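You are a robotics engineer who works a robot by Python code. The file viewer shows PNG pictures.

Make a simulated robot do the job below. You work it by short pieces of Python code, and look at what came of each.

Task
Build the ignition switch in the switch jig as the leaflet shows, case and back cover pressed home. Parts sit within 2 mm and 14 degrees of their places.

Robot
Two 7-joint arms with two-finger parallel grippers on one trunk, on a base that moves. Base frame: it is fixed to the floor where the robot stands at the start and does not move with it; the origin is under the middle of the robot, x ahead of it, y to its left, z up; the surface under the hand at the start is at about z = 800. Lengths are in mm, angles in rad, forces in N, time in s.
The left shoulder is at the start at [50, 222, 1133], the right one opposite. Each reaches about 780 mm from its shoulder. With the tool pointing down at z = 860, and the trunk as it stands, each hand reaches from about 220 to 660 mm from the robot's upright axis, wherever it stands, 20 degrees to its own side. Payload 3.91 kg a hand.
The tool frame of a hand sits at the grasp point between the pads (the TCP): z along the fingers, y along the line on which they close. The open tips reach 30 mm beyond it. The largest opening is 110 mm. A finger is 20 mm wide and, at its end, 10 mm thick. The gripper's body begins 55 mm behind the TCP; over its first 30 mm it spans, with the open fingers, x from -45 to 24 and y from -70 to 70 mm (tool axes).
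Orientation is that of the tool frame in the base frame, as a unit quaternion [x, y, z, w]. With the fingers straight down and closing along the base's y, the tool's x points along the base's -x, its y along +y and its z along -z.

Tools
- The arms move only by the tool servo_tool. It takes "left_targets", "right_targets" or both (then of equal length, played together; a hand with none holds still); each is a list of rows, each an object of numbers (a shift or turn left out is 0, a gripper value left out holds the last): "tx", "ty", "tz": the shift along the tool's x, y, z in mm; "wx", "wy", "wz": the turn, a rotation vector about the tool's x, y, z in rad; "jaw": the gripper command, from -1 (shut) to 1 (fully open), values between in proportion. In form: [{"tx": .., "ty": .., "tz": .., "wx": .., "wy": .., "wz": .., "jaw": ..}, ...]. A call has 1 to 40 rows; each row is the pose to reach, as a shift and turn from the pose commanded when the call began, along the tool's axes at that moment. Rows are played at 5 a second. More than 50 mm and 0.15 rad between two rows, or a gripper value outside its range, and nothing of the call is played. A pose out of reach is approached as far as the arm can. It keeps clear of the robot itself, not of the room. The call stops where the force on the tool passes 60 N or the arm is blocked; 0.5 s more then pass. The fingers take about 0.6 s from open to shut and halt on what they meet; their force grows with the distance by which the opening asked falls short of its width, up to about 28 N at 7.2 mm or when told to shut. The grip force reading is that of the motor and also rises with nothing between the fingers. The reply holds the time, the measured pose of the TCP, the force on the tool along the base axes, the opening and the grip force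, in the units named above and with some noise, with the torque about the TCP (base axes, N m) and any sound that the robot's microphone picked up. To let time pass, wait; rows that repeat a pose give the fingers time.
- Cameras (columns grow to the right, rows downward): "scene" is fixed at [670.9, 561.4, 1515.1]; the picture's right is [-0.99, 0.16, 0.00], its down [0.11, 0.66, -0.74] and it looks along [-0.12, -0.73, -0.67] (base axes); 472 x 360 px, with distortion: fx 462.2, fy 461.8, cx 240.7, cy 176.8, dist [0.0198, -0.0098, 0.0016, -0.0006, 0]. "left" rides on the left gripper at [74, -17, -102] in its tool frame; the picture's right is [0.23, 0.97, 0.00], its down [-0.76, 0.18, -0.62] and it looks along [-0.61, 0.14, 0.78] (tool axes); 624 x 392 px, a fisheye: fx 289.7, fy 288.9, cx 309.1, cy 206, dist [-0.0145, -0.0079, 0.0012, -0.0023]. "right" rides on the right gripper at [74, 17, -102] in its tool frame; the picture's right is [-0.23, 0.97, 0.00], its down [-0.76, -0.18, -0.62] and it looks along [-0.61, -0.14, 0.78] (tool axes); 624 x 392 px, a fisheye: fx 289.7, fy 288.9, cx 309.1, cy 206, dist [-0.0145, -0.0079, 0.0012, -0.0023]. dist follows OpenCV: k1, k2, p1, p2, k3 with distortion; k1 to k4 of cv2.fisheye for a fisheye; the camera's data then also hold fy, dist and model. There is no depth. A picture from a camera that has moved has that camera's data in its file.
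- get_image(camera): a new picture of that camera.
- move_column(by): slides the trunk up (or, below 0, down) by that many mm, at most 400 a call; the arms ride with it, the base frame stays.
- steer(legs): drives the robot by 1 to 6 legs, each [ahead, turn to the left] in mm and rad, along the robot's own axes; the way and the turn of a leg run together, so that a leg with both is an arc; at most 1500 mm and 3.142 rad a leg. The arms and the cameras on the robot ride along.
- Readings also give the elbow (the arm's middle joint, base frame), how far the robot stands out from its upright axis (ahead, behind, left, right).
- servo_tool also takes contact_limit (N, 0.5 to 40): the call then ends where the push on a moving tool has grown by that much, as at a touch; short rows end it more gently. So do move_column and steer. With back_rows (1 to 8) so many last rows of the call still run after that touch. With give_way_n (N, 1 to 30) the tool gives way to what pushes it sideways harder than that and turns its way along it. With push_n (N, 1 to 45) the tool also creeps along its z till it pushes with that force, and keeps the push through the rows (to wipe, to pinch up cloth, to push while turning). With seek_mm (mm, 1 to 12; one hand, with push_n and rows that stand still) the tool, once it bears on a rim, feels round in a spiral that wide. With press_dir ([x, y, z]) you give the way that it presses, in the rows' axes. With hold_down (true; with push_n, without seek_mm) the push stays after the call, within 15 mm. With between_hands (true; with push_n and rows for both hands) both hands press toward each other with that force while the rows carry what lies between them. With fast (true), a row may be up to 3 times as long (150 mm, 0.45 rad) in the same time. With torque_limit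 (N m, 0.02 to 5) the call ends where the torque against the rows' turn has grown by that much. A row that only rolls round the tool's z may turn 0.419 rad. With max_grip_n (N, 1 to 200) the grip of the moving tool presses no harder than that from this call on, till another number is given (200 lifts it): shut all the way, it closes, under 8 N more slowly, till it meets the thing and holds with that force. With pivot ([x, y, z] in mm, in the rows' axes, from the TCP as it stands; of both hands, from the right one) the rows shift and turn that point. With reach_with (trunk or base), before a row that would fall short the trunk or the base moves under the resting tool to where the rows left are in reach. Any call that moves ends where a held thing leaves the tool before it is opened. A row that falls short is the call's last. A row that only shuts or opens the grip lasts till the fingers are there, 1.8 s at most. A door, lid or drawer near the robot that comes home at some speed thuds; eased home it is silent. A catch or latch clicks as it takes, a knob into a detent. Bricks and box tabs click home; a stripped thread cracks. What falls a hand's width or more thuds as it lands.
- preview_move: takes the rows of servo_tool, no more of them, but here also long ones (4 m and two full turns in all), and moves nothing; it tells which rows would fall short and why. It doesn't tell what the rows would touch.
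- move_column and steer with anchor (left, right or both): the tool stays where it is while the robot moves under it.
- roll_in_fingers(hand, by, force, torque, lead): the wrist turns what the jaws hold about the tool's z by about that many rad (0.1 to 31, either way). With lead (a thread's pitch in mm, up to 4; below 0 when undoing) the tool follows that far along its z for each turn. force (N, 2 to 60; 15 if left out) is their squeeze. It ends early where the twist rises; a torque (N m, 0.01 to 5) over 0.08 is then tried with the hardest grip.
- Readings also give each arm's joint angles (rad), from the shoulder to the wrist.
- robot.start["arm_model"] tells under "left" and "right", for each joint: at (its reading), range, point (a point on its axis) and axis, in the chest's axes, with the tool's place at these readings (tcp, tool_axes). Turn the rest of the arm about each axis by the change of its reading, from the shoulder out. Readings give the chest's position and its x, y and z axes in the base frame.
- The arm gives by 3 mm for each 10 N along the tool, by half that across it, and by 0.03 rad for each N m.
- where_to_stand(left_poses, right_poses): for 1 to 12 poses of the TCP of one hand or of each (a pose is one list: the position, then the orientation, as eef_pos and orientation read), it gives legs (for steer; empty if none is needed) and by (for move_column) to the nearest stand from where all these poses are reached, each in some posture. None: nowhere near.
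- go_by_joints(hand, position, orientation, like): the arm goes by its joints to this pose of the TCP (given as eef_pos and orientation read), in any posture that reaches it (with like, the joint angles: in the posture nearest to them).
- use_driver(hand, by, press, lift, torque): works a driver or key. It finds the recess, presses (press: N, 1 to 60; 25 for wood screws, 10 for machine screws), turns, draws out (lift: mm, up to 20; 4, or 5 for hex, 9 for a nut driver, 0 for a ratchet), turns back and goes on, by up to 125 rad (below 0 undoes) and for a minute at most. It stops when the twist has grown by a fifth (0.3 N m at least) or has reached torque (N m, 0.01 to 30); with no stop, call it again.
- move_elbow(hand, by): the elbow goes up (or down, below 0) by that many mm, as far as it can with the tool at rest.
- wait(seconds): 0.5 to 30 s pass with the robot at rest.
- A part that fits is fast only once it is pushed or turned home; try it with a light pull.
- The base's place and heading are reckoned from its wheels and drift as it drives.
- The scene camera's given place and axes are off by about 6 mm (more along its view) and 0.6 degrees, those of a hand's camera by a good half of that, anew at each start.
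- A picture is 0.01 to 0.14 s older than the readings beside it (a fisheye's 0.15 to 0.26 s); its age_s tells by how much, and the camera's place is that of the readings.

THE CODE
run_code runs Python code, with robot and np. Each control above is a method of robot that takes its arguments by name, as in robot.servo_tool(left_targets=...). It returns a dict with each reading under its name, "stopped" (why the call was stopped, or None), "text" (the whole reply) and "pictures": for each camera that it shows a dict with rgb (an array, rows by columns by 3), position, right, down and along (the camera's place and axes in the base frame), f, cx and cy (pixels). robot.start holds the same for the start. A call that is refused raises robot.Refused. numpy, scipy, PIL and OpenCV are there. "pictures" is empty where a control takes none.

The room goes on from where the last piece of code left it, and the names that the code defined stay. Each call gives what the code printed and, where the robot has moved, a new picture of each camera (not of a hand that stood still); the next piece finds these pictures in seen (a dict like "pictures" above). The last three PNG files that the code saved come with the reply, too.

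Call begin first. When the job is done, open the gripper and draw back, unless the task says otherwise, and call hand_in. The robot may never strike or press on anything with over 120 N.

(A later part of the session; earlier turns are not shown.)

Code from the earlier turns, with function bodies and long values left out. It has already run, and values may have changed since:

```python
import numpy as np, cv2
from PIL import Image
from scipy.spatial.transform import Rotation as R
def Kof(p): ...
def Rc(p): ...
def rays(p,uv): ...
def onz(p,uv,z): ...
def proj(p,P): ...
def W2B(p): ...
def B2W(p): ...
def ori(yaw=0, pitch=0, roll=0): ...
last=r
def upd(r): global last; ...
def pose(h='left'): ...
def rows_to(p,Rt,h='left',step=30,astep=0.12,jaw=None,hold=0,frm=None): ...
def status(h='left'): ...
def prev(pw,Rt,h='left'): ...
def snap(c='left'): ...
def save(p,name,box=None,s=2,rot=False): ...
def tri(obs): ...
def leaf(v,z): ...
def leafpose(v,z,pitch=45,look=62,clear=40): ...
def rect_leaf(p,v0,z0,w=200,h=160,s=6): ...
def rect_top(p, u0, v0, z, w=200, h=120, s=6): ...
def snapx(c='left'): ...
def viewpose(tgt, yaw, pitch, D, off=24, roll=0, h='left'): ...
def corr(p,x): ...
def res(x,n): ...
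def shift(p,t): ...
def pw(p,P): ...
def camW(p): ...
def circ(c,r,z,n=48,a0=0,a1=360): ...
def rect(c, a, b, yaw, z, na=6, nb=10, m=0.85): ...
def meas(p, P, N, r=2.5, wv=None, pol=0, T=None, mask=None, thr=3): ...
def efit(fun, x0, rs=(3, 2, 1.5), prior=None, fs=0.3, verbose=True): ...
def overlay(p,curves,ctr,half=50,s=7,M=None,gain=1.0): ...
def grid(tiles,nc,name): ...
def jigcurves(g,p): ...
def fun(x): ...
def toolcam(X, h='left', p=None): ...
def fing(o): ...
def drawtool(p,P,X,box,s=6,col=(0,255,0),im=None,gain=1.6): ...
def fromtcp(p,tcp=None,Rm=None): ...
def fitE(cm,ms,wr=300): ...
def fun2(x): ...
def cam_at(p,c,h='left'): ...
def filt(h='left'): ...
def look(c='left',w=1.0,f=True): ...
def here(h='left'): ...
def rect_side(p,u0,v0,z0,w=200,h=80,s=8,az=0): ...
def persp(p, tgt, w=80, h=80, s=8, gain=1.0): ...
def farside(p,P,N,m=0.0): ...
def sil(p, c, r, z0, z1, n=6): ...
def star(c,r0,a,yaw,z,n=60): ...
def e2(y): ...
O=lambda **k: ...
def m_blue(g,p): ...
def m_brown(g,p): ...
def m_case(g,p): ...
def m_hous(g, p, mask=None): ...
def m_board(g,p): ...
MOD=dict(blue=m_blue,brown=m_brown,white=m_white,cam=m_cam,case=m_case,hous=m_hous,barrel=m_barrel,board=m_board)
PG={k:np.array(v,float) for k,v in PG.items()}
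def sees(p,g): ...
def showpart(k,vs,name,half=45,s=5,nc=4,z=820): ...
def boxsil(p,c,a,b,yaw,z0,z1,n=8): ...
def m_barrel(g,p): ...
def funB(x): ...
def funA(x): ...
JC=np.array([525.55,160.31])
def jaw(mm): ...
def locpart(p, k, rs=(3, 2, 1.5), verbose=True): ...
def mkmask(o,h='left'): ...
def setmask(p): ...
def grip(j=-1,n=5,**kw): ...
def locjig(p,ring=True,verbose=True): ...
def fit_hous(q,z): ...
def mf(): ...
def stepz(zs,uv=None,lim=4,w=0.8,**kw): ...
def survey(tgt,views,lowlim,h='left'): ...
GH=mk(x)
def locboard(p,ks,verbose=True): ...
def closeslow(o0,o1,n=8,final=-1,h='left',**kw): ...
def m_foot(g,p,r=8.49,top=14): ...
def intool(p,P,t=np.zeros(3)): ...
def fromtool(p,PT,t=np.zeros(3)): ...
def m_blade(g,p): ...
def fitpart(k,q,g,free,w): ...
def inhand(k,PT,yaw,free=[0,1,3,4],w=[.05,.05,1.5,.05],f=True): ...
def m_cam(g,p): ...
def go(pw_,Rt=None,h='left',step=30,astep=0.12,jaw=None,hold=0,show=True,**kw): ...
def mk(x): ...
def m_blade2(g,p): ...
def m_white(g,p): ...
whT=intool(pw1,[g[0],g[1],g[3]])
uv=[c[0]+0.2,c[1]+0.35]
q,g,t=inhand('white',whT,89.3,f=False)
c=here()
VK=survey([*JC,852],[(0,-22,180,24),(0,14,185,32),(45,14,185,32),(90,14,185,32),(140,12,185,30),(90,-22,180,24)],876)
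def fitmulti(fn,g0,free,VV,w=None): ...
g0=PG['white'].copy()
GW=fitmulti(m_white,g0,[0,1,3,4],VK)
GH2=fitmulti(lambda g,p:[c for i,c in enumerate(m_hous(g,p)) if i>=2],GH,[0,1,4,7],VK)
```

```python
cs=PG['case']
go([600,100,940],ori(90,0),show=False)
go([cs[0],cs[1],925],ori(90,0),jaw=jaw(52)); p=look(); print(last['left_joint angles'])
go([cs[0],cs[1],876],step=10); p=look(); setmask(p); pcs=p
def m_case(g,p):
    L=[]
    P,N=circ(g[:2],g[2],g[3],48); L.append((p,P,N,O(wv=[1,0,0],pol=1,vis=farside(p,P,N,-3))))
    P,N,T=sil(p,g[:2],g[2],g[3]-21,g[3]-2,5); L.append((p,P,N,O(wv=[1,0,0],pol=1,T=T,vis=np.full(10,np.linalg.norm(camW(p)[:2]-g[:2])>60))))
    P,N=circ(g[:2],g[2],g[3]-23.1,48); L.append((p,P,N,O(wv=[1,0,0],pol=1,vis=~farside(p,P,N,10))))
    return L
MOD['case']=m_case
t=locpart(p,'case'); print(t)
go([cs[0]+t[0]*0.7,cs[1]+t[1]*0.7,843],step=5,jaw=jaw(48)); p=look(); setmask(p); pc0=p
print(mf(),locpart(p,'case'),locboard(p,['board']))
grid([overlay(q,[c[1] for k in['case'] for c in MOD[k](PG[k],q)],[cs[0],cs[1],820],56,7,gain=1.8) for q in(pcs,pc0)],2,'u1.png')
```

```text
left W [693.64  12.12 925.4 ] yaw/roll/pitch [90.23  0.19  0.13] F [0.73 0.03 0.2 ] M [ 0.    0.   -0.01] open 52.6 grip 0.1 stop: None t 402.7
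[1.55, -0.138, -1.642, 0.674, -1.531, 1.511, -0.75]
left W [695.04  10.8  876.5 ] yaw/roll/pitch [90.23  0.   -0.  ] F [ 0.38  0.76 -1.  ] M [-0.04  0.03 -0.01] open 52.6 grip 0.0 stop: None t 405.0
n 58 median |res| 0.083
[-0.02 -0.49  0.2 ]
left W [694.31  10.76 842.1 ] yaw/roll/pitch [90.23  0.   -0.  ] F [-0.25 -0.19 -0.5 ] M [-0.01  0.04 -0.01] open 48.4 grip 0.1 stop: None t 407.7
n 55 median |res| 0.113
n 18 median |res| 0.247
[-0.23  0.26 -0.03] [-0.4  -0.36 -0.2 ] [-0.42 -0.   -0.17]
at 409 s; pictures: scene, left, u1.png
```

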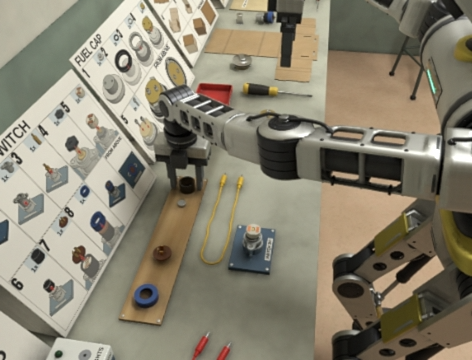

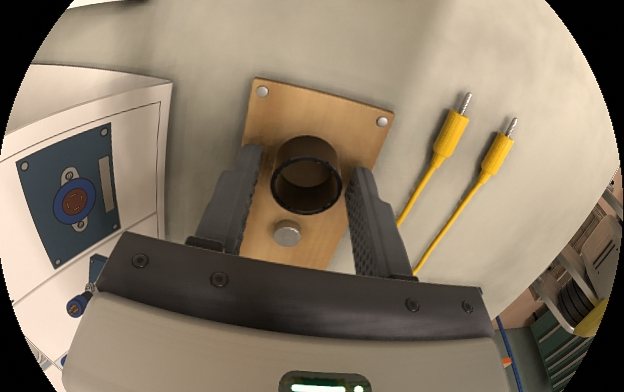

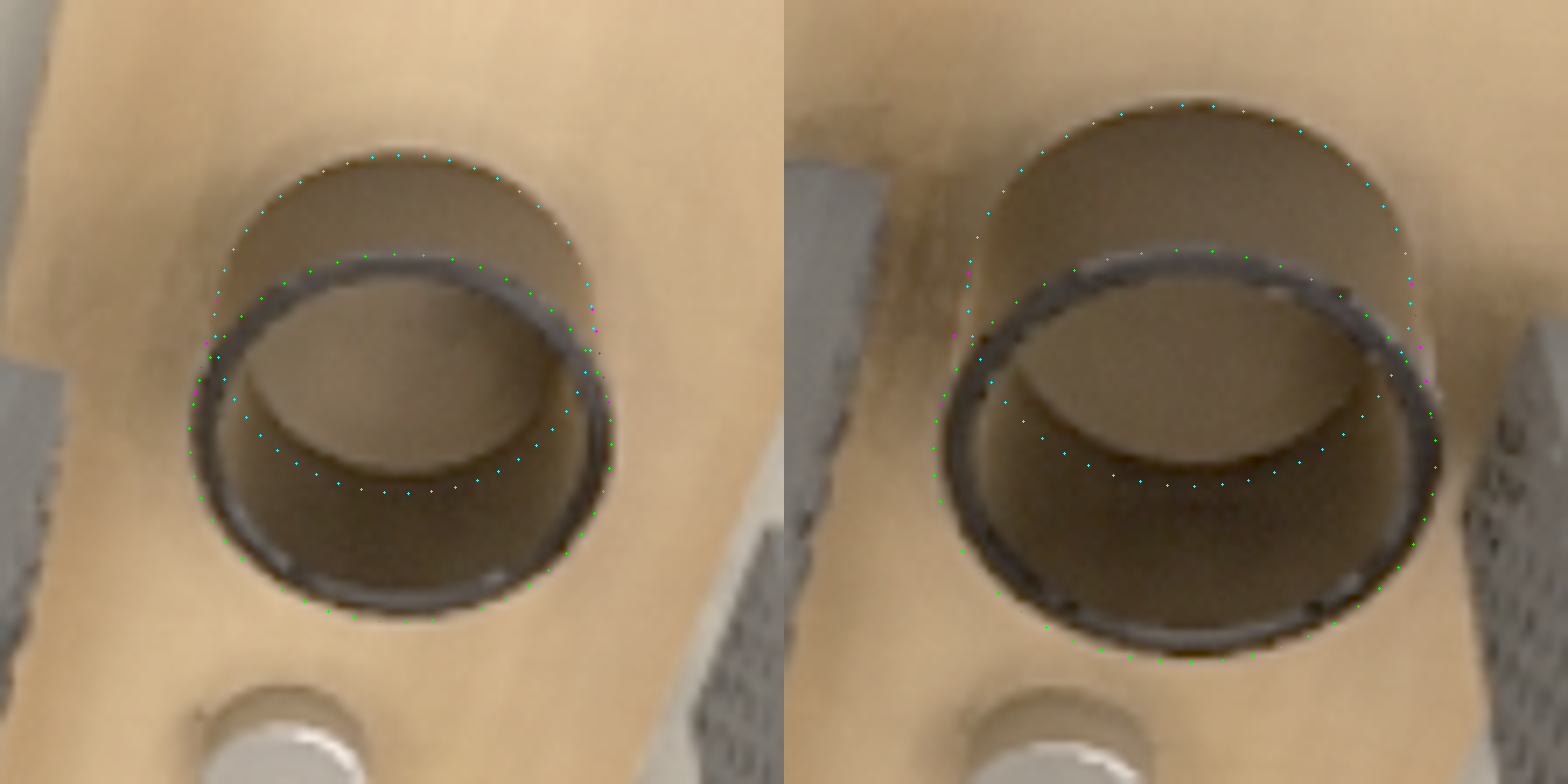

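```python
r=upd(robot.servo_tool(left_targets=[dict(jaw=-1)]*6,max_grip_n=200)); status()
p=look(); setmask(p); pc1=p; status()
g=fitpart('case',pc1,cs,[0,1,3],[.05,.05,1]); print('after',g)
csT=intool(pc1,[g[0],g[1],g[3]]); print(csT)
c=here(); go([c[0],c[1],855],step=4); go([c[0],c[1],935],step=20)
aim=np.array([525.45,160.0])
go([aim[0],aim[1],935],ori(90,0),step=25,astep=0.1)
go([aim[0],aim[1],905],step=6)
q,g,t=inhand('case',csT,None,[0,1,3],[.05,.05,1.5]); print('err',g[:2]-aim)
Image.fromarray(overlay(q,[c[1] for c in m_case(g,q)+m_white(GW,q)],[*JC,872],60,8,gain=1.5)).save('u1.png')
```

```text
left W [694.63  11.08 842.5 ] yaw/roll/pitch [90.39 -0.16  0.03] F [-0.22  0.66 -0.4 ] M [ 0.01  0.06 -0.04] open 34.4 grip 28.2 stop: None t 410.3
left W [694.53  11.05 842.5 ] yaw/roll/pitch [90.39 -0.16  0.03] F [-0.76 -0.26 -0.8 ] M [-0.    0.01 -0.03] open 34.4 grip 28.3 stop: None t 411.3
n 38 median |res| 0.094
after [694.88  10.82  17.81 829.19 805.98]
[ 0.15 -0.23 13.78]
left W [694.38   9.94 855.4 ] yaw/roll/pitch [90.39 -0.16  0.03] F [ 0.48 -0.47 -0.1 ] M [-0.   -0.02  0.  ] open 34.4 grip 27.8 stop: None t 412.4
left W [694.85  11.37 934.7 ] yaw/roll/pitch [90.39 -0.16  0.03] F [-0.28 -0.1  -0.8 ] M [0.02 0.02 0.03] open 34.4 grip 28.1 stop: None t 413.6
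left W [525.75 159.32 935.3 ] yaw/roll/pitch [90.39 -0.16  0.03] F [ 0.38 -0.19  0.6 ] M [0.02 0.01 0.03] open 34.4 grip 28.1 stop: None t 416.1
left W [525.47 158.59 904.8 ] yaw/roll/pitch [90.23 -0.07  0.09] F [ 0.63 -0.31  0.  ] M [-0.01 -0.    0.01] open 34.4 grip 28.3 stop: None t 417.5
n 54 median |res| 0.098
n 38 median |res| 0.123
shift [-0.21 -0.65  0.4 ] pred [525.48 159.14 891.62] seen [525.44 159.21 891.53] F [-0.23 -0.23 -0.24]
err [-0.01 -0.79]
at 419 s; pictures: scene, left, u1.png
```

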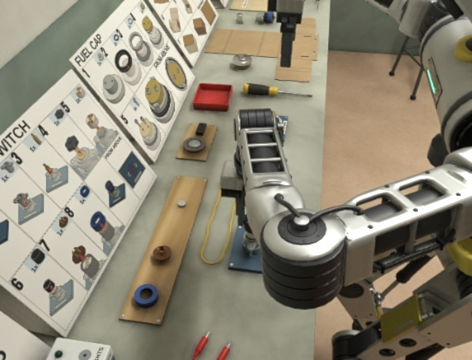

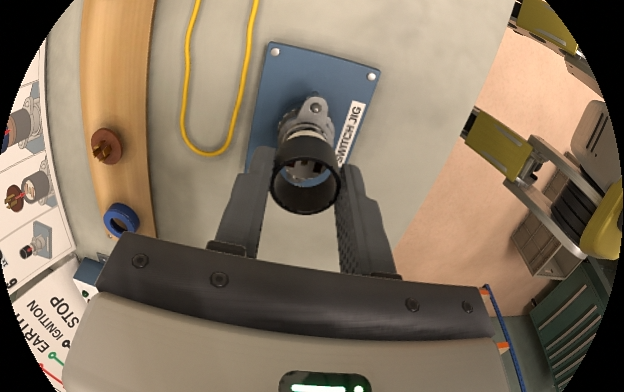

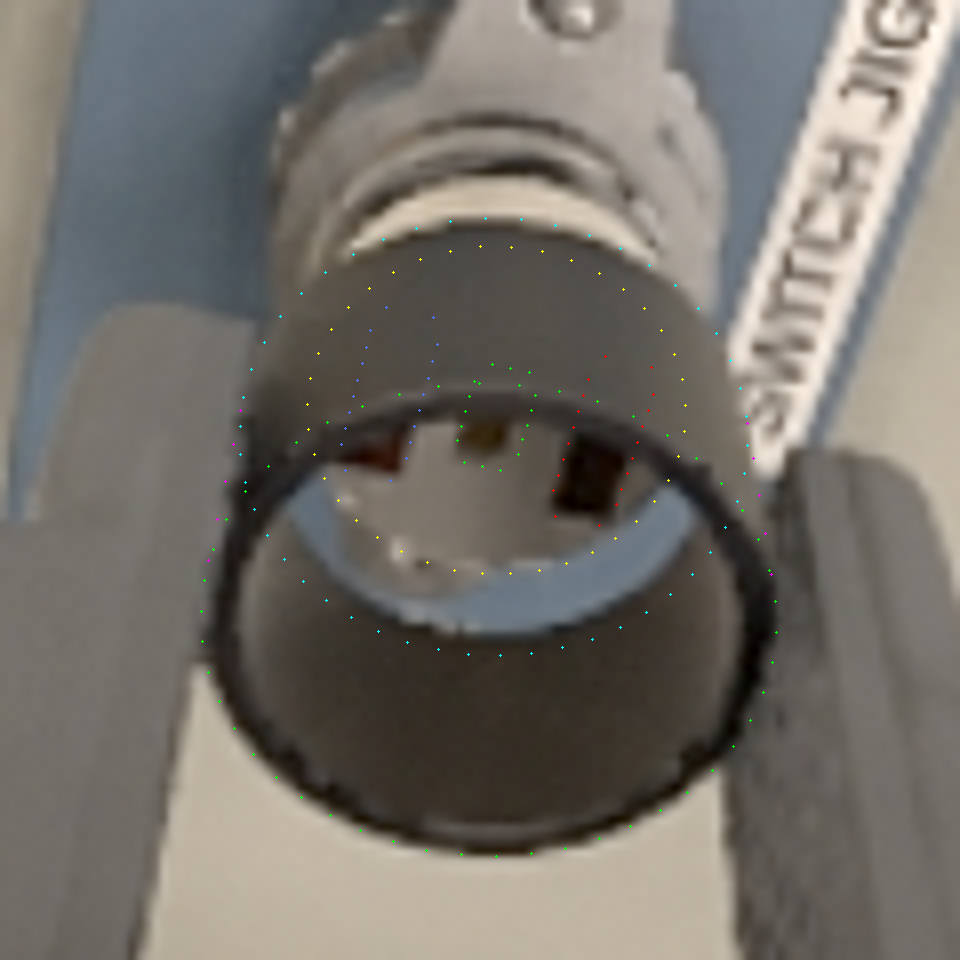

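```python
c=here(); uv=[c[0]+0.1,c[1]+0.65]
stepz([901,899,897,893,889,886,884.5],uv=uv,lim=2.5)
q,g,t=inhand('case',csT,None,[0,1,3],[.05,.05,1.5],f=False); print('err',g[:2]-GH2[:2])
Image.fromarray(overlay(q,[c[1] for c in m_case(g,q)],[*JC,860],60,8,gain=1.5)).save('u1.png')
```

```text
z 901 meas [525.24 160.83 901.1 ] F [ 0.02 -0.25 -0.22] M [-0.02  0.03  0.02] open 34.4 None
z 899 meas [525.21 159.03 900.3 ] F [-0.1  -0.05 -0.1 ] M [-0.02 -0.03  0.  ] open 34.4 None
z 897 meas [525.24 160.52 896.4 ] F [-0.25 -0.16 -0.05] M [0.01 0.   0.01] open 34.4 None
z 893 meas [526.   161.09 893.6 ] F [ 0.08 -0.01  0.02] M [-0.03 -0.02  0.01] open 34.4 None
z 889 meas [525.52 160.93 890.  ] F [-0.03  0.2  -0.5 ] M [ 0.   -0.01  0.02] open 34.4 None
z 886 meas [525.3  160.96 885.6 ] F [-0.08 -0.13  0.07] M [ 0.01 -0.02  0.02] open 34.4 None
z 884.5 meas [526.6  159.92 884.6 ] F [ 0.14  0.02 -0.09] M [-0.01 -0.03 -0.01] open 34.4 None
n 46 median |res| 0.115
n 37 median |res| 0.143
shift [ 0.36 -0.1  -0.05] pred [526.15 160.33 870.67] seen [526.2  160.13 870.82] F [ 0.28 -0.21  0.04]
err [0.51 0.17]
at 431 s; pictures: scene, left, u1.png
```

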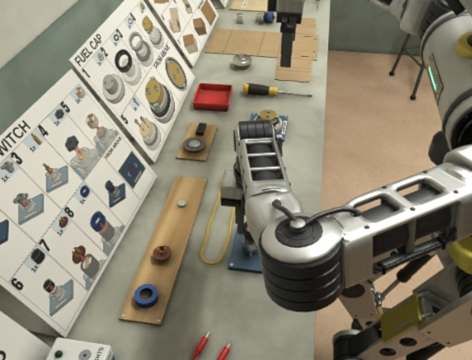

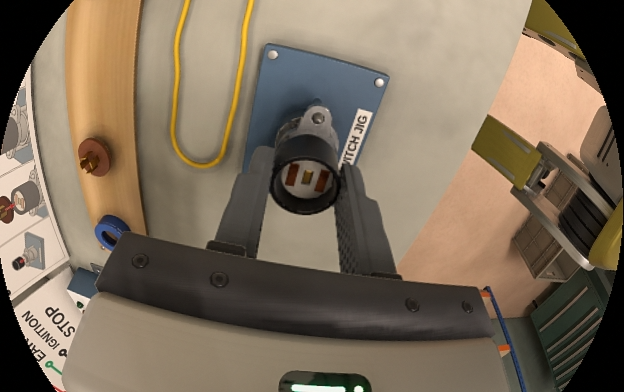

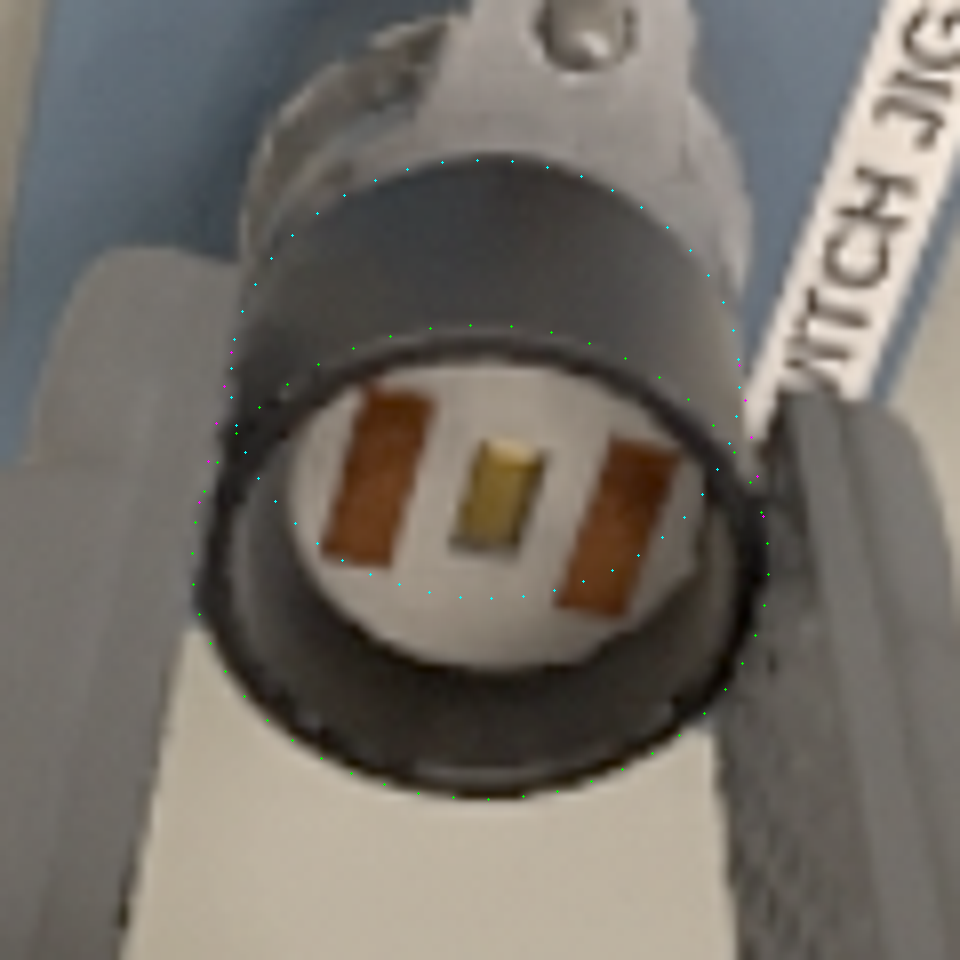

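```python
def press(zs,uv,lim=25,w=0.6):
    for z in zs:
        r=go([uv[0],uv[1],z],step=1.0,show=False)
        r2=upd(robot.wait(seconds=w)); 
        for l in r2['text'].split('\n'):
            if any(w_ in l.lower() for w_ in('sound','heard','click','thud','crack')): print('  >>',l)
        print('z',z,'meas',B2W(pose()[0]),'F',mf(),'M',B2W(last['left_moment']),'open',last['left_opening'],r['stopped'])
        if r['stopped'] or abs(mf()[2])>lim or np.linalg.norm(mf()[:2])>8: break
uv=[uv[0]-0.4,uv[1]-0.1]
press(np.arange(883.5,872,-1.0),uv,lim=15)
q,g,t=inhand('case',csT,None,[0,1,3],[.05,.05,1.5],f=False); print('err',g[:2]-GH2[:2])
Image.fromarray(overlay(q,[c[1] for c in m_case(g,q)],[*JC,860],60,8,gain=1.5)).save('u1.png')
```

```text
z 883.5 meas [525.46 160.17 884.4 ] F [0.27 0.26 0.03] M [0.02 0.02 0.01] open 34.4 None
z 882.5 meas [524.58 160.29 882.9 ] F [ 0.24 -0.29  0.2 ] M [-0.03  0.01  0.  ] open 34.4 None
z 881.5 meas [524.99 159.69 882.3 ] F [ 0.5  -0.48 -0.06] M [-0.03 -0.02  0.02] open 34.4 None
z 880.5 meas [525.72 159.73 879.9 ] F [ 0.41 -0.21 -0.41] M [-0.02  0.    0.02] open 34.4 None
z 879.5 meas [524.86 160.07 879.2 ] F [ 0.21 -0.12 -0.26] M [0.   0.   0.02] open 34.4 None
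z 878.5 meas [525.81 160.08 879.3 ] F [ 0.05  0.4  -0.08] M [ 0.01  0.01 -0.01] open 34.4 None
  >> heard: snap
z 877.5 meas [526.16 159.98 879.  ] F [ 0.74 -0.34  1.7 ] M [ 0.01 -0.03 -0.03] open 34.4 None
z 876.5 meas [526.1  160.17 879.  ] F [ 0.83 -1.59  4.66] M [-0.03 -0.02 -0.01] open 34.4 None
z 875.5 meas [526.06 160.27 879.  ] F [ 0.5  -1.15  5.04] M [ 0.   -0.01 -0.01] open 34.4 None
z 874.5 meas [526.13 160.08 879.  ] F [-0.22  0.73  7.32] M [0.06 0.05 0.03] open 34.4 None
z 873.5 meas [526.16 159.98 879.  ] F [-0.26  1.16  8.91] M [0.01 0.03 0.  ] open 34.4 None
z 872.5 meas [526.16 159.98 878.9 ] F [-0.43  1.7  11.91] M [0.09 0.09 0.  ] open 34.4 None
n 45 median |res| 0.091
n 39 median |res| 0.139
shift [ 0.31 -0.5   5.49] pred [525.7  159.83 864.21] seen [525.7  159.85 864.18] F [-0.6   1.23 11.46]
err [ 0.01 -0.11]
at 444 s; pictures: scene, left, u1.png
```

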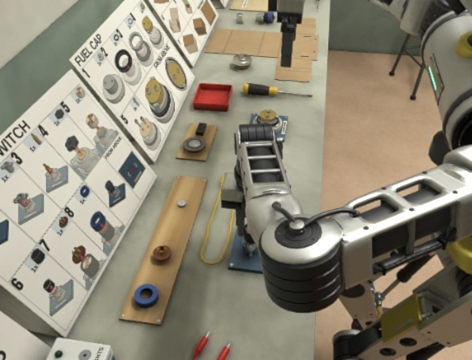

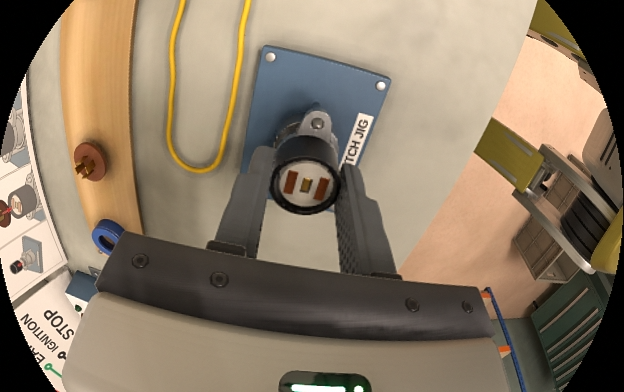

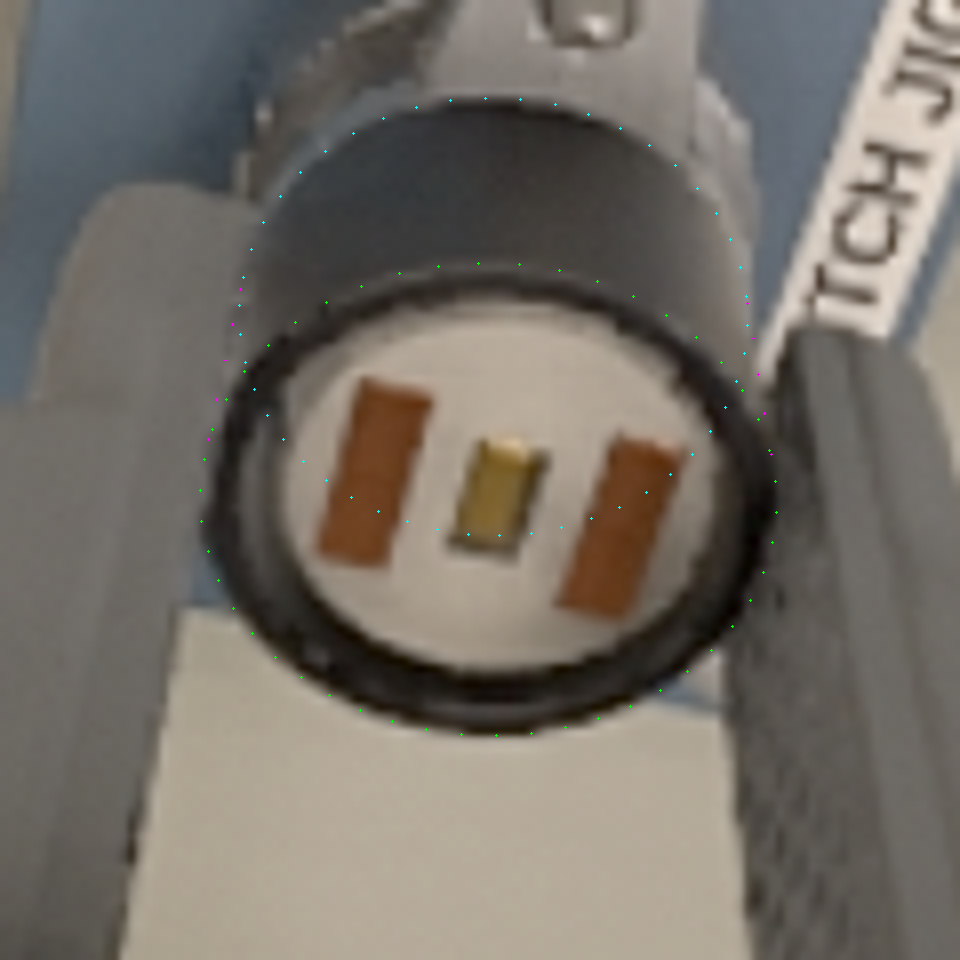

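```python
press([871,869.5],uv,lim=22)
press([873,876,878,879,880.3],uv,lim=30,w=1.0)
q,g,t=inhand('case',csT,None,[0,1,3],[.05,.05,1.5],f=False)
def m_ear(g,p):
    L=m_hous(g,p); return [L[i] for i in(5,6)]
gg=fitmulti(m_ear,GH2,[7],[q]); print('ear z',gg[7])
Image.fromarray(overlay(q,[c[1] for c in m_ear(GH2,q)],[*JC,850],70,7,gain=1.5)).save('u1.png')
```

```text
z 871 meas [526.22 159.79 878.9 ] F [-1.18  1.9  16.13] M [ 0.12  0.06 -0.01] open 34.4 None
z 869.5 meas [524.9  159.03 879.6 ] F [-1.46  2.12 18.58] M [0.11 0.13 0.01] open 34.4 None
z 873 meas [524.9  159.03 879.6 ] F [-0.7   1.28 11.14] M [ 0.06  0.04 -0.04] open 34.4 None
z 876 meas [524.9  159.35 879.7 ] F [ 0.77 -1.08  3.87] M [-0.05  0.03  0.02] open 34.4 None
z 878 meas [525.15 160.17 878.7 ] F [ 0.52 -0.35 -0.24] M [-0.02 -0.05 -0.03] open 34.4 None
z 879 meas [525.15 160.17 879.2 ] F [ 0.21 -0.1  -1.96] M [ 0.01  0.03 -0.01] open 34.4 None
z 880.3 meas [525.43 159.95 879.9 ] F [ 0.15 -0.09 -1.56] M [ 0.02 -0.   -0.02] open 34.4 None
n 47 median |res| 0.094
n 40 median |res| 0.124
shift [-0.18 -0.04 -0.32] pred [525.21 160.3  866.2 ] seen [525.23 160.32 866.19] F [-0.03  0.28 -1.67]
n 21 median |res| 0.706
ear z 843.4174087418327
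at 456 s; pictures: scene, u1.png
```

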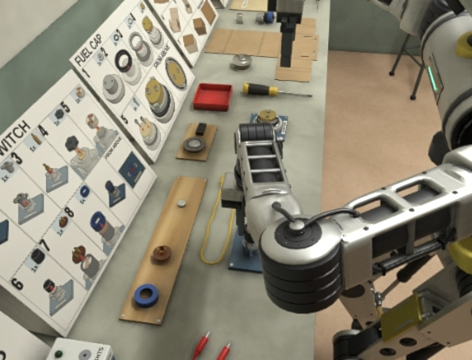

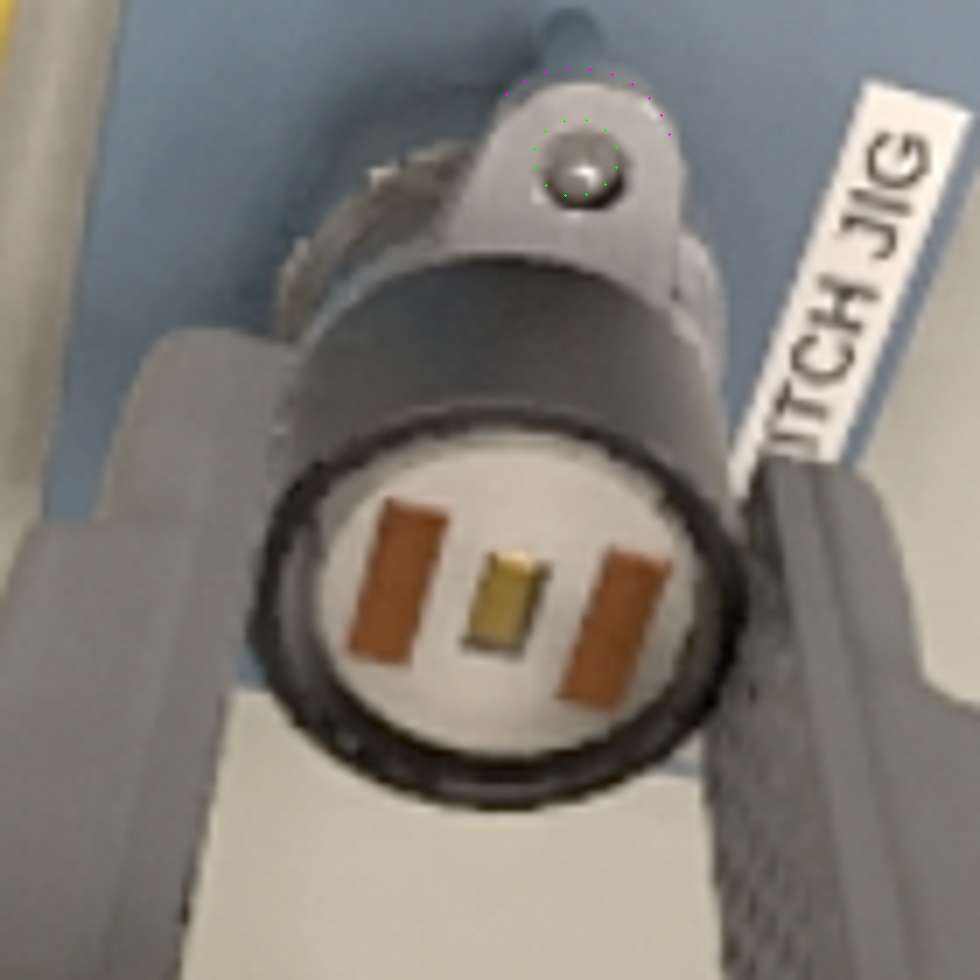

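```python
uv=[uv[0]+0.1,uv[1]]
press([879,878,877],uv,lim=4)
go([uv[0],uv[1],877.7]); go(here(),jaw=jaw(52),hold=4); c=here()
go([c[0],c[1],918],step=8); go(here(),jaw=1,hold=2)
VK=survey([*JC,852],[(90,-22,180,24),(90,14,190,32),(45,14,190,32),(0,14,190,32),(0,-22,180,24)],878)
g0=PG['case'].copy(); g0[:2]=JC; g0[3]=864.2
GCs=fitmulti(m_case,g0,[0,1,3],VK); print(GCs)
GW=fitmulti(lambda g,p:m_white(g,p)[1:],GW,[0,1,3,4],VK); print(GW)
def m_ears(g,p):
    L=m_hous(g,p); out=[]
    for i in(2,3,5,6):
        p_,P,N,o=L[i]; o=dict(o); c=camW(p); d=c-P; s=(866-P[:,2])/d[:,2]
        vis=np.ones(len(P),bool)
        for f in np.linspace(0,1,8): vis&=np.linalg.norm((P+d*(s*f)[:,None])[:,:2]-g[:2],axis=1)>19.5
        o['vis']=vis; out.append((p_,P,N,o))
    return out
GH2=fitmulti(m_ears,GH2,[0,1,4,7],VK); print(GH2)
grid([overlay(p,[c[1] for c in m_case(GCs,p)+m_ears(GH2,p)],[*JC,848],56,5,gain=1.3) for p in VK],3,'u1.png')
```

```text
z 879 meas [524.61 160.52 878.2 ] F [ 0.24 -0.1  -2.49] M [-0.02 -0.02  0.03] open 34.4 None
z 878 meas [524.7  160.23 878.  ] F [-0.19  0.66 -0.35] M [0.   0.   0.01] open 34.4 None
z 877 meas [524.7  160.23 878.  ] F [-0.05  0.45  2.55] M [0.03 0.02 0.  ] open 34.4 None
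left W [524.7  160.23 878.  ] yaw/roll/pitch [90.39 -0.16  0.03] F [0.92 0.1  0.3 ] M [-0.02  0.02 -0.02] open 34.4 grip 28.0 stop: None t 459.9
left W [524.7  160.23 878.  ] yaw/roll/pitch [90.07 -0.09 -0.07] F [-0.6  -0.41 -0.4 ] M [-0.05 -0.01  0.02] open 52.8 grip 0.0 stop: None t 461.3
left W [524.2  160.17 917.6 ] yaw/roll/pitch [90.07 -0.09 -0.07] F [ 0.38  0.44 -0.6 ] M [ 0.   -0.01  0.  ] open 52.8 grip 0.0 stop: None t 463.0
left W [524.52 160.17 917.8 ] yaw/roll/pitch [90.07 -0.09 -0.07] F [0.22 0.6  0.4 ] M [-0.01 -0.01  0.02] open 109.9 grip 0.0 stop: None t 464.1
view 90 -22 shift [0.35 1.25 0.12]
view 90 14 shift [-0.5   0.19  0.92]
view 45 14 shift [ 0.01 -0.37  0.75]
view 0 14 shift [0.46 0.13 0.65]
view 0 -22 shift [-0.18 -0.58  0.33]
n 218 median |res| 0.237
[525.36 160.66  17.81 864.23 805.98]
n 280 median |res| 0.249
[524.77 160.71  13.72 862.51  88.98   7.98   6.95   2.42   4.23   2.29   0.13]
n 146 median |res| 0.329
[525.3  160.66   9.48 844.9   89.53  24.93   3.15 840.47   7.3   17.99]
at 478 s; pictures: scene, left, u1.png
```

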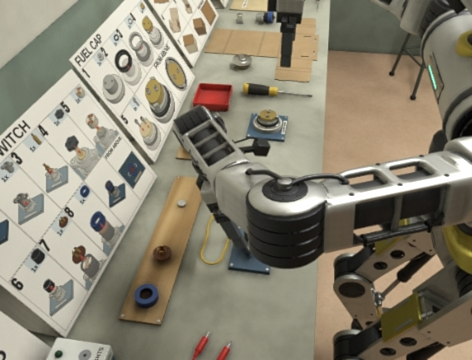

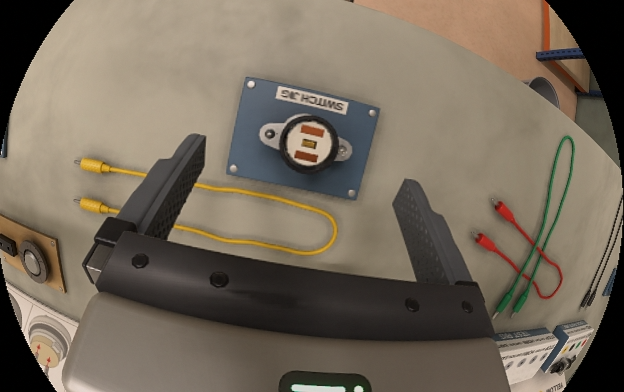

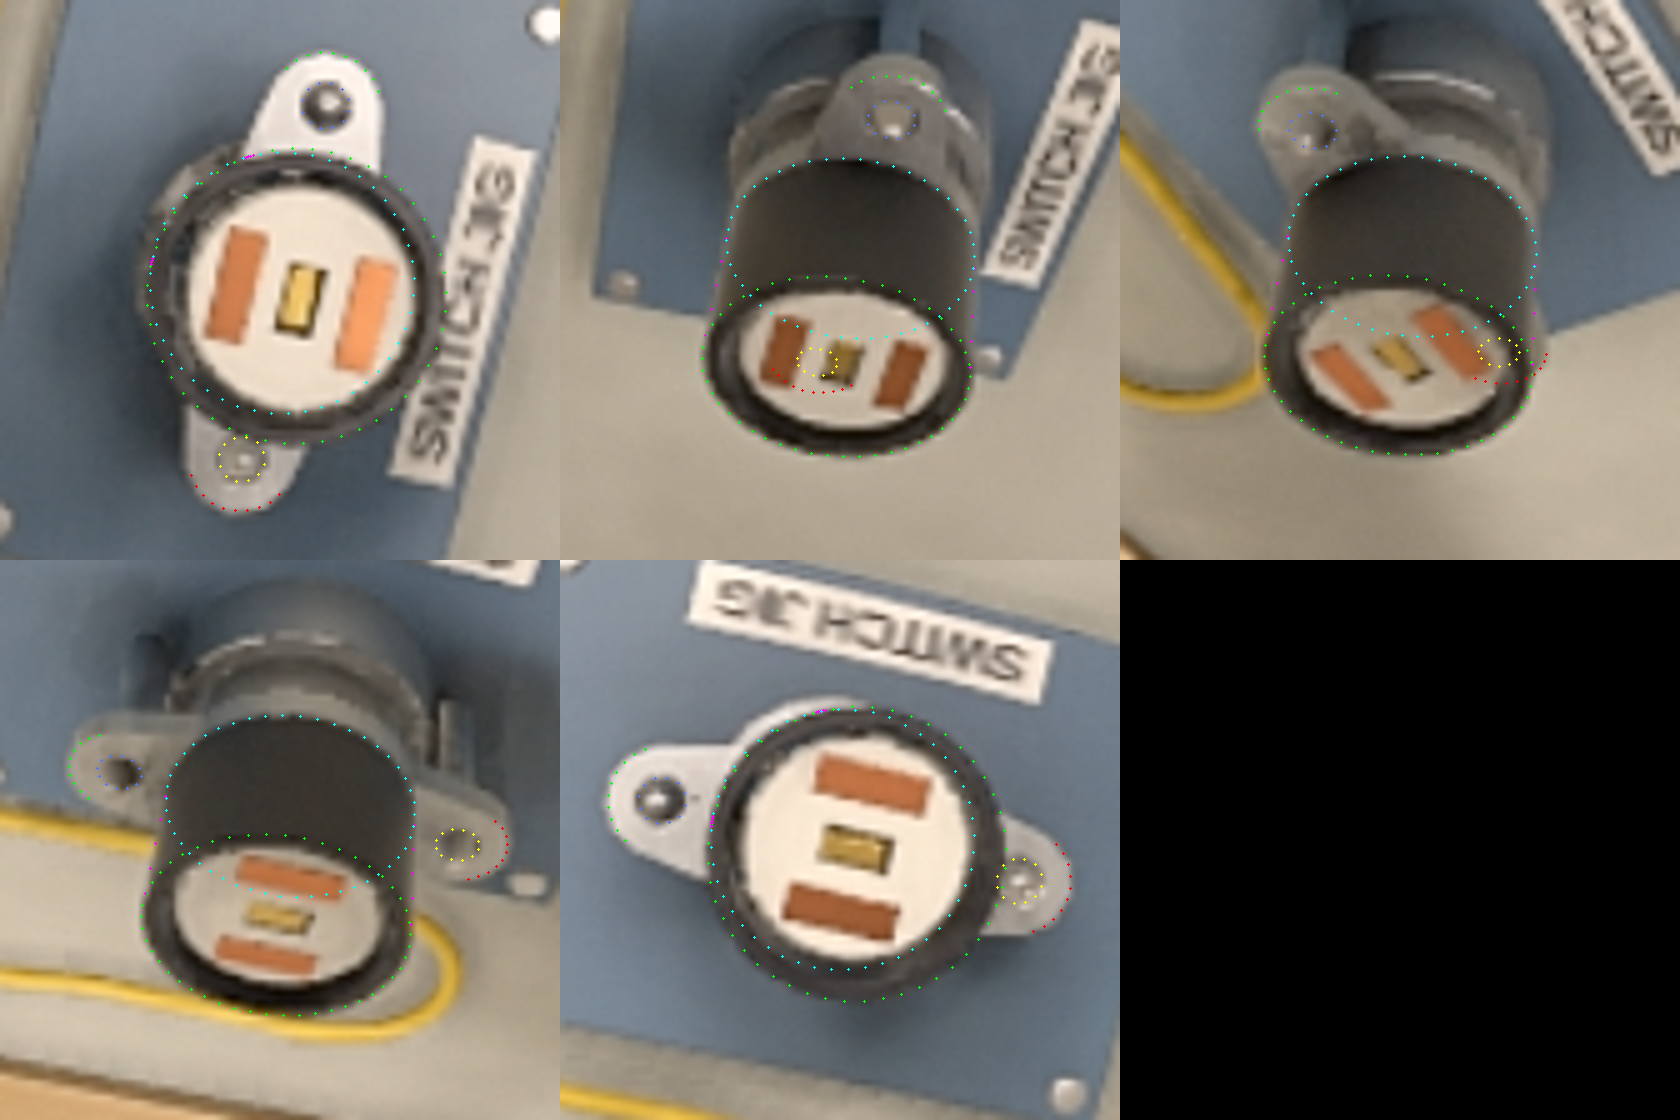

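```python
go([640,90,950],ori(0,15),show=False)
def sres(v,z,w,hh,s=14,n=10,pitch=45,lk=62):
    t,Rt,D,c=leafpose(v,z,pitch=pitch,look=lk,clear=28)
    ims=[]; rng=np.random.default_rng(1)
    for i in range(n):
        go(t+np.r_[-abs(rng.normal(0,1.5)),rng.normal(0,3),rng.normal(0,1.5)+2],Rt*R.from_rotvec(rng.normal(0,0.012,3)),show=(i==0))
        p=look(w=0.8); ims.append(rect_leaf(p,v,z,w,hh,s))
    ref=cv2.GaussianBlur(cv2.cvtColor(ims[0],cv2.COLOR_RGB2GRAY).astype(np.float32),(0,0),5); acc=[]
    for im in ims:
        gI=cv2.GaussianBlur(cv2.cvtColor(im,cv2.COLOR_RGB2GRAY).astype(np.float32),(0,0),5)
        sh,_=cv2.phaseCorrelate(ref,gI); Wm=np.array([[1,0,0],[0,1,0]],np.float32)
        try:
            _,Wm=cv2.findTransformECC(ref,gI,Wm,cv2.MOTION_AFFINE,(3,100,1e-6),None,5)
            acc.append(cv2.warpAffine(im,Wm,(im.shape[1],im.shape[0]),flags=cv2.INTER_LINEAR|cv2.WARP_INVERSE_MAP,borderMode=cv2.BORDER_REPLICATE).astype(np.float32))
        except cv2.error: pass
    m=np.mean(acc,0); m=m+0.8*(m-cv2.GaussianBlur(m,(0,0),s*0.5)); print(len(acc))
    return np.clip(255*(np.clip(m,0,255)/255)**(1/1.5),0,255).astype(np.uint8)
Image.fromarray(sres(22,862,84,70)).save('u1.png')
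Image.fromarray(sres(262,850,70,84)).save('u2.png')
go([720,250,950],ori(0,20))
```

```text
left W [782.81  44.38 928.9 ] yaw/roll/pitch [-4.68  0.88 44.2 ] F [-0.13  0.06  0.  ] M [ 0.   -0.01 -0.02] open 109.9 grip 0.1 stop: None t 480.9
10
left W [798.38 283.47 918.8 ] yaw/roll/pitch [-4.47  0.87 44.58] F [-0.29  0.22 -0.2 ] M [-0.01 -0.03 -0.03] open 109.9 grip 0.2 stop: None t 496.4
10
left W [718.92 250.58 949.3 ] yaw/roll/pitch [-0.21 -0.04 20.21] F [-0.25 -2.09 -0.5 ] M [0.02 0.01 0.  ] open 109.9 grip 0.1 stop: None t 510.4
at 510 s; pictures: scene, left, u1.png, u2.png
```

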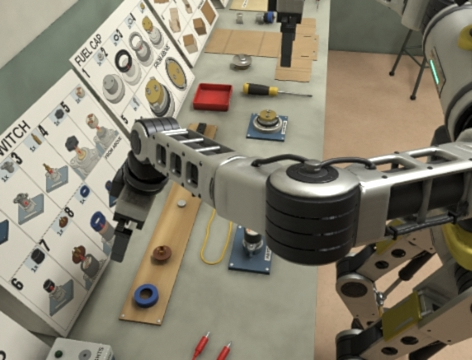

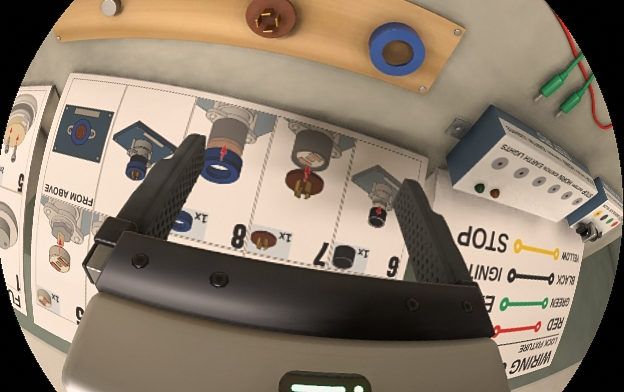

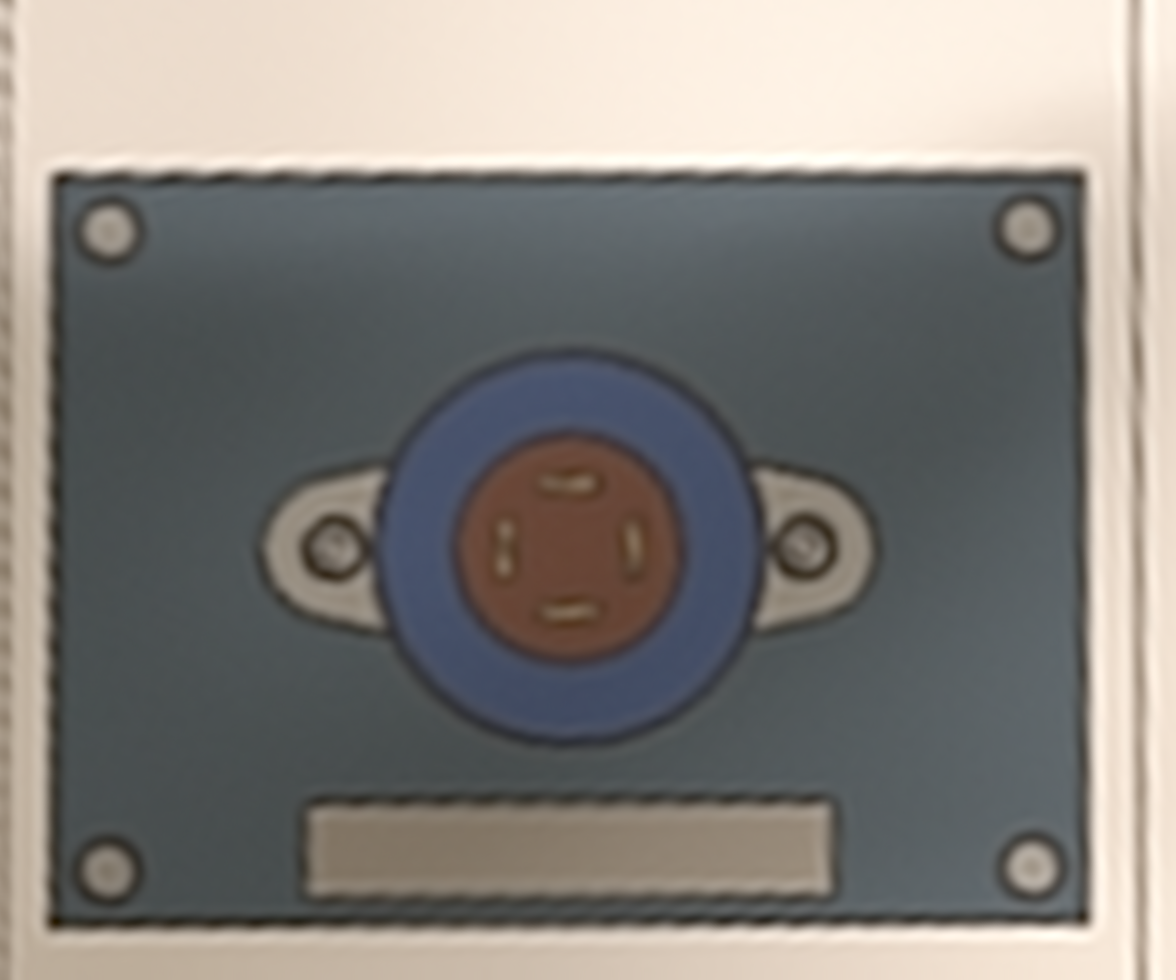

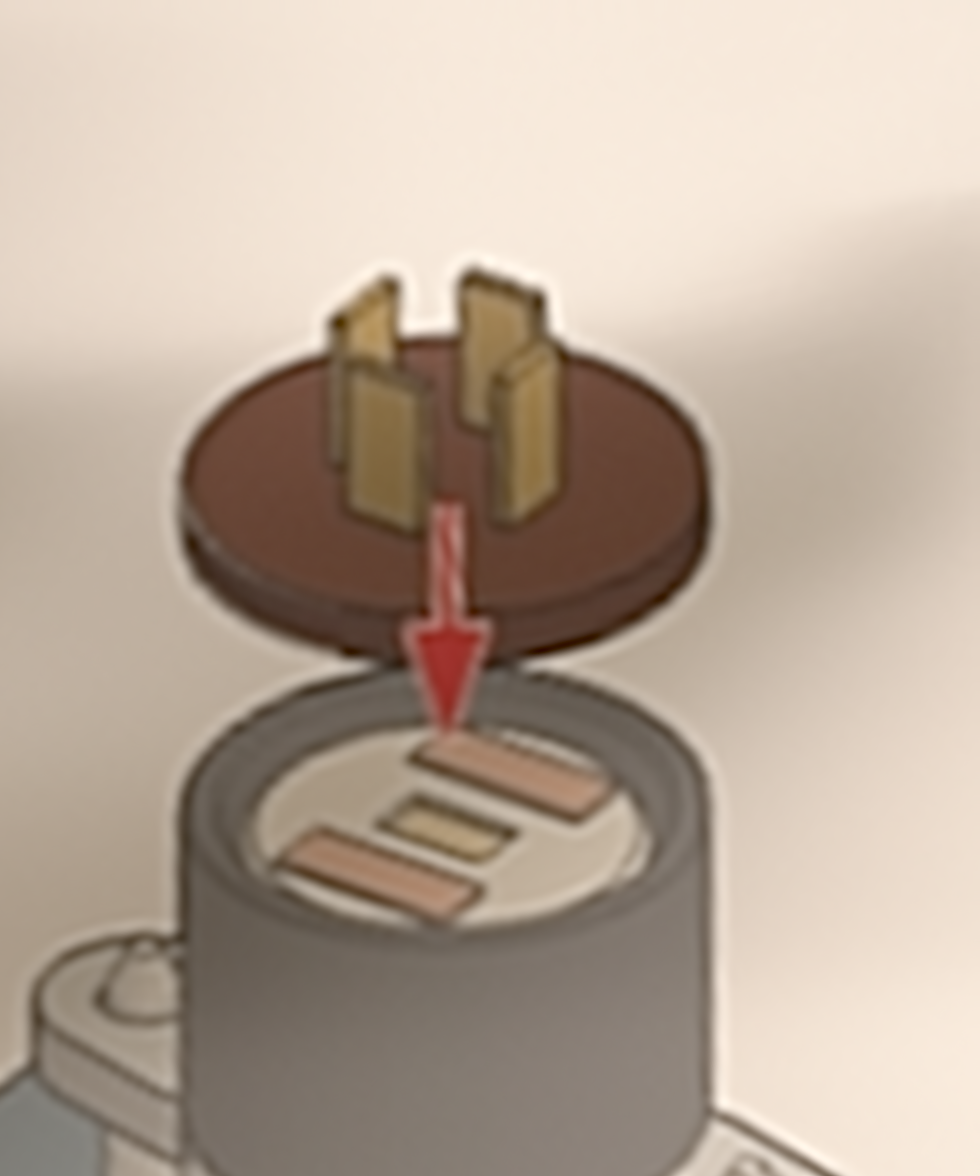

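```python
br=PG['brown']
go([br[0],br[1],935],ori(105,0),jaw=jaw(52)); p=look()
go([br[0],br[1],875],step=10); p=look(); setmask(p); pa=p
def m_brown(g,p):
    P,N=circ(g[:2],g[2],g[3],48); return [(p,P,N,O(wv=[0,1,0],pol=0,vis=farside(p,P,N,5)))]
MOD['brown']=m_brown
t=locpart(p,'brown'); print(t,locboard(p,['blue','board']))
go([br[0]+t[0]*0.7,br[1]+t[1]*0.7,843.8],step=5,jaw=jaw(48)); p=look(); setmask(p); pb0=p
print(mf(),locpart(p,'brown'),locboard(p,['board']))
def terms(c,yaw,z):
    return [np.array([[*(np.array(c[:2])+7*e2(yaw+a)+s*e2(yaw+a+90)),z] for s in np.linspace(-3,3,5)]) for a in(0,90,180,270)]
grid([overlay(q,[c[1] for k in['brown'] for c in MOD[k](PG[k],q)]+terms(br,15,830.5)+terms(br,15,818.5),[br[0],br[1],820],49,8,gain=1.3) for q in(pa,pb0)],2,'u1.png')
```

```text
left W [694.46 206.98 934.  ] yaw/roll/pitch [105.14  -0.17  -0.16] F [-0.25  0.13  0.2 ] M [-0.02 -0.02  0.02] open 52.3 grip 0.1 stop: None t 514.1
left W [696.14 207.34 874.1 ] yaw/roll/pitch [105.06  -0.17  -0.16] F [0.92 0.1  0.4 ] M [0.01 0.03 0.02] open 52.3 grip 0.0 stop: None t 516.6
n 31 median |res| 0.117
n 57 median |res| 0.097
[0.52 0.3  0.3 ] [0.1  0.43 0.01]
left W [695.69 207.71 844.1 ] yaw/roll/pitch [105.06  -0.17  -0.16] F [0.54 0.29 0.1 ] M [0.03 0.01 0.03] open 48.3 grip 0.0 stop: None t 519.3
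n 30 median |res| 0.082
n 31 median |res| 0.055
[-0.11 -0.17 -0.39] [0.32 0.08 0.2 ] [-0.02 -0.    0.  ]
at 520 s; pictures: scene, left, u1.png
```

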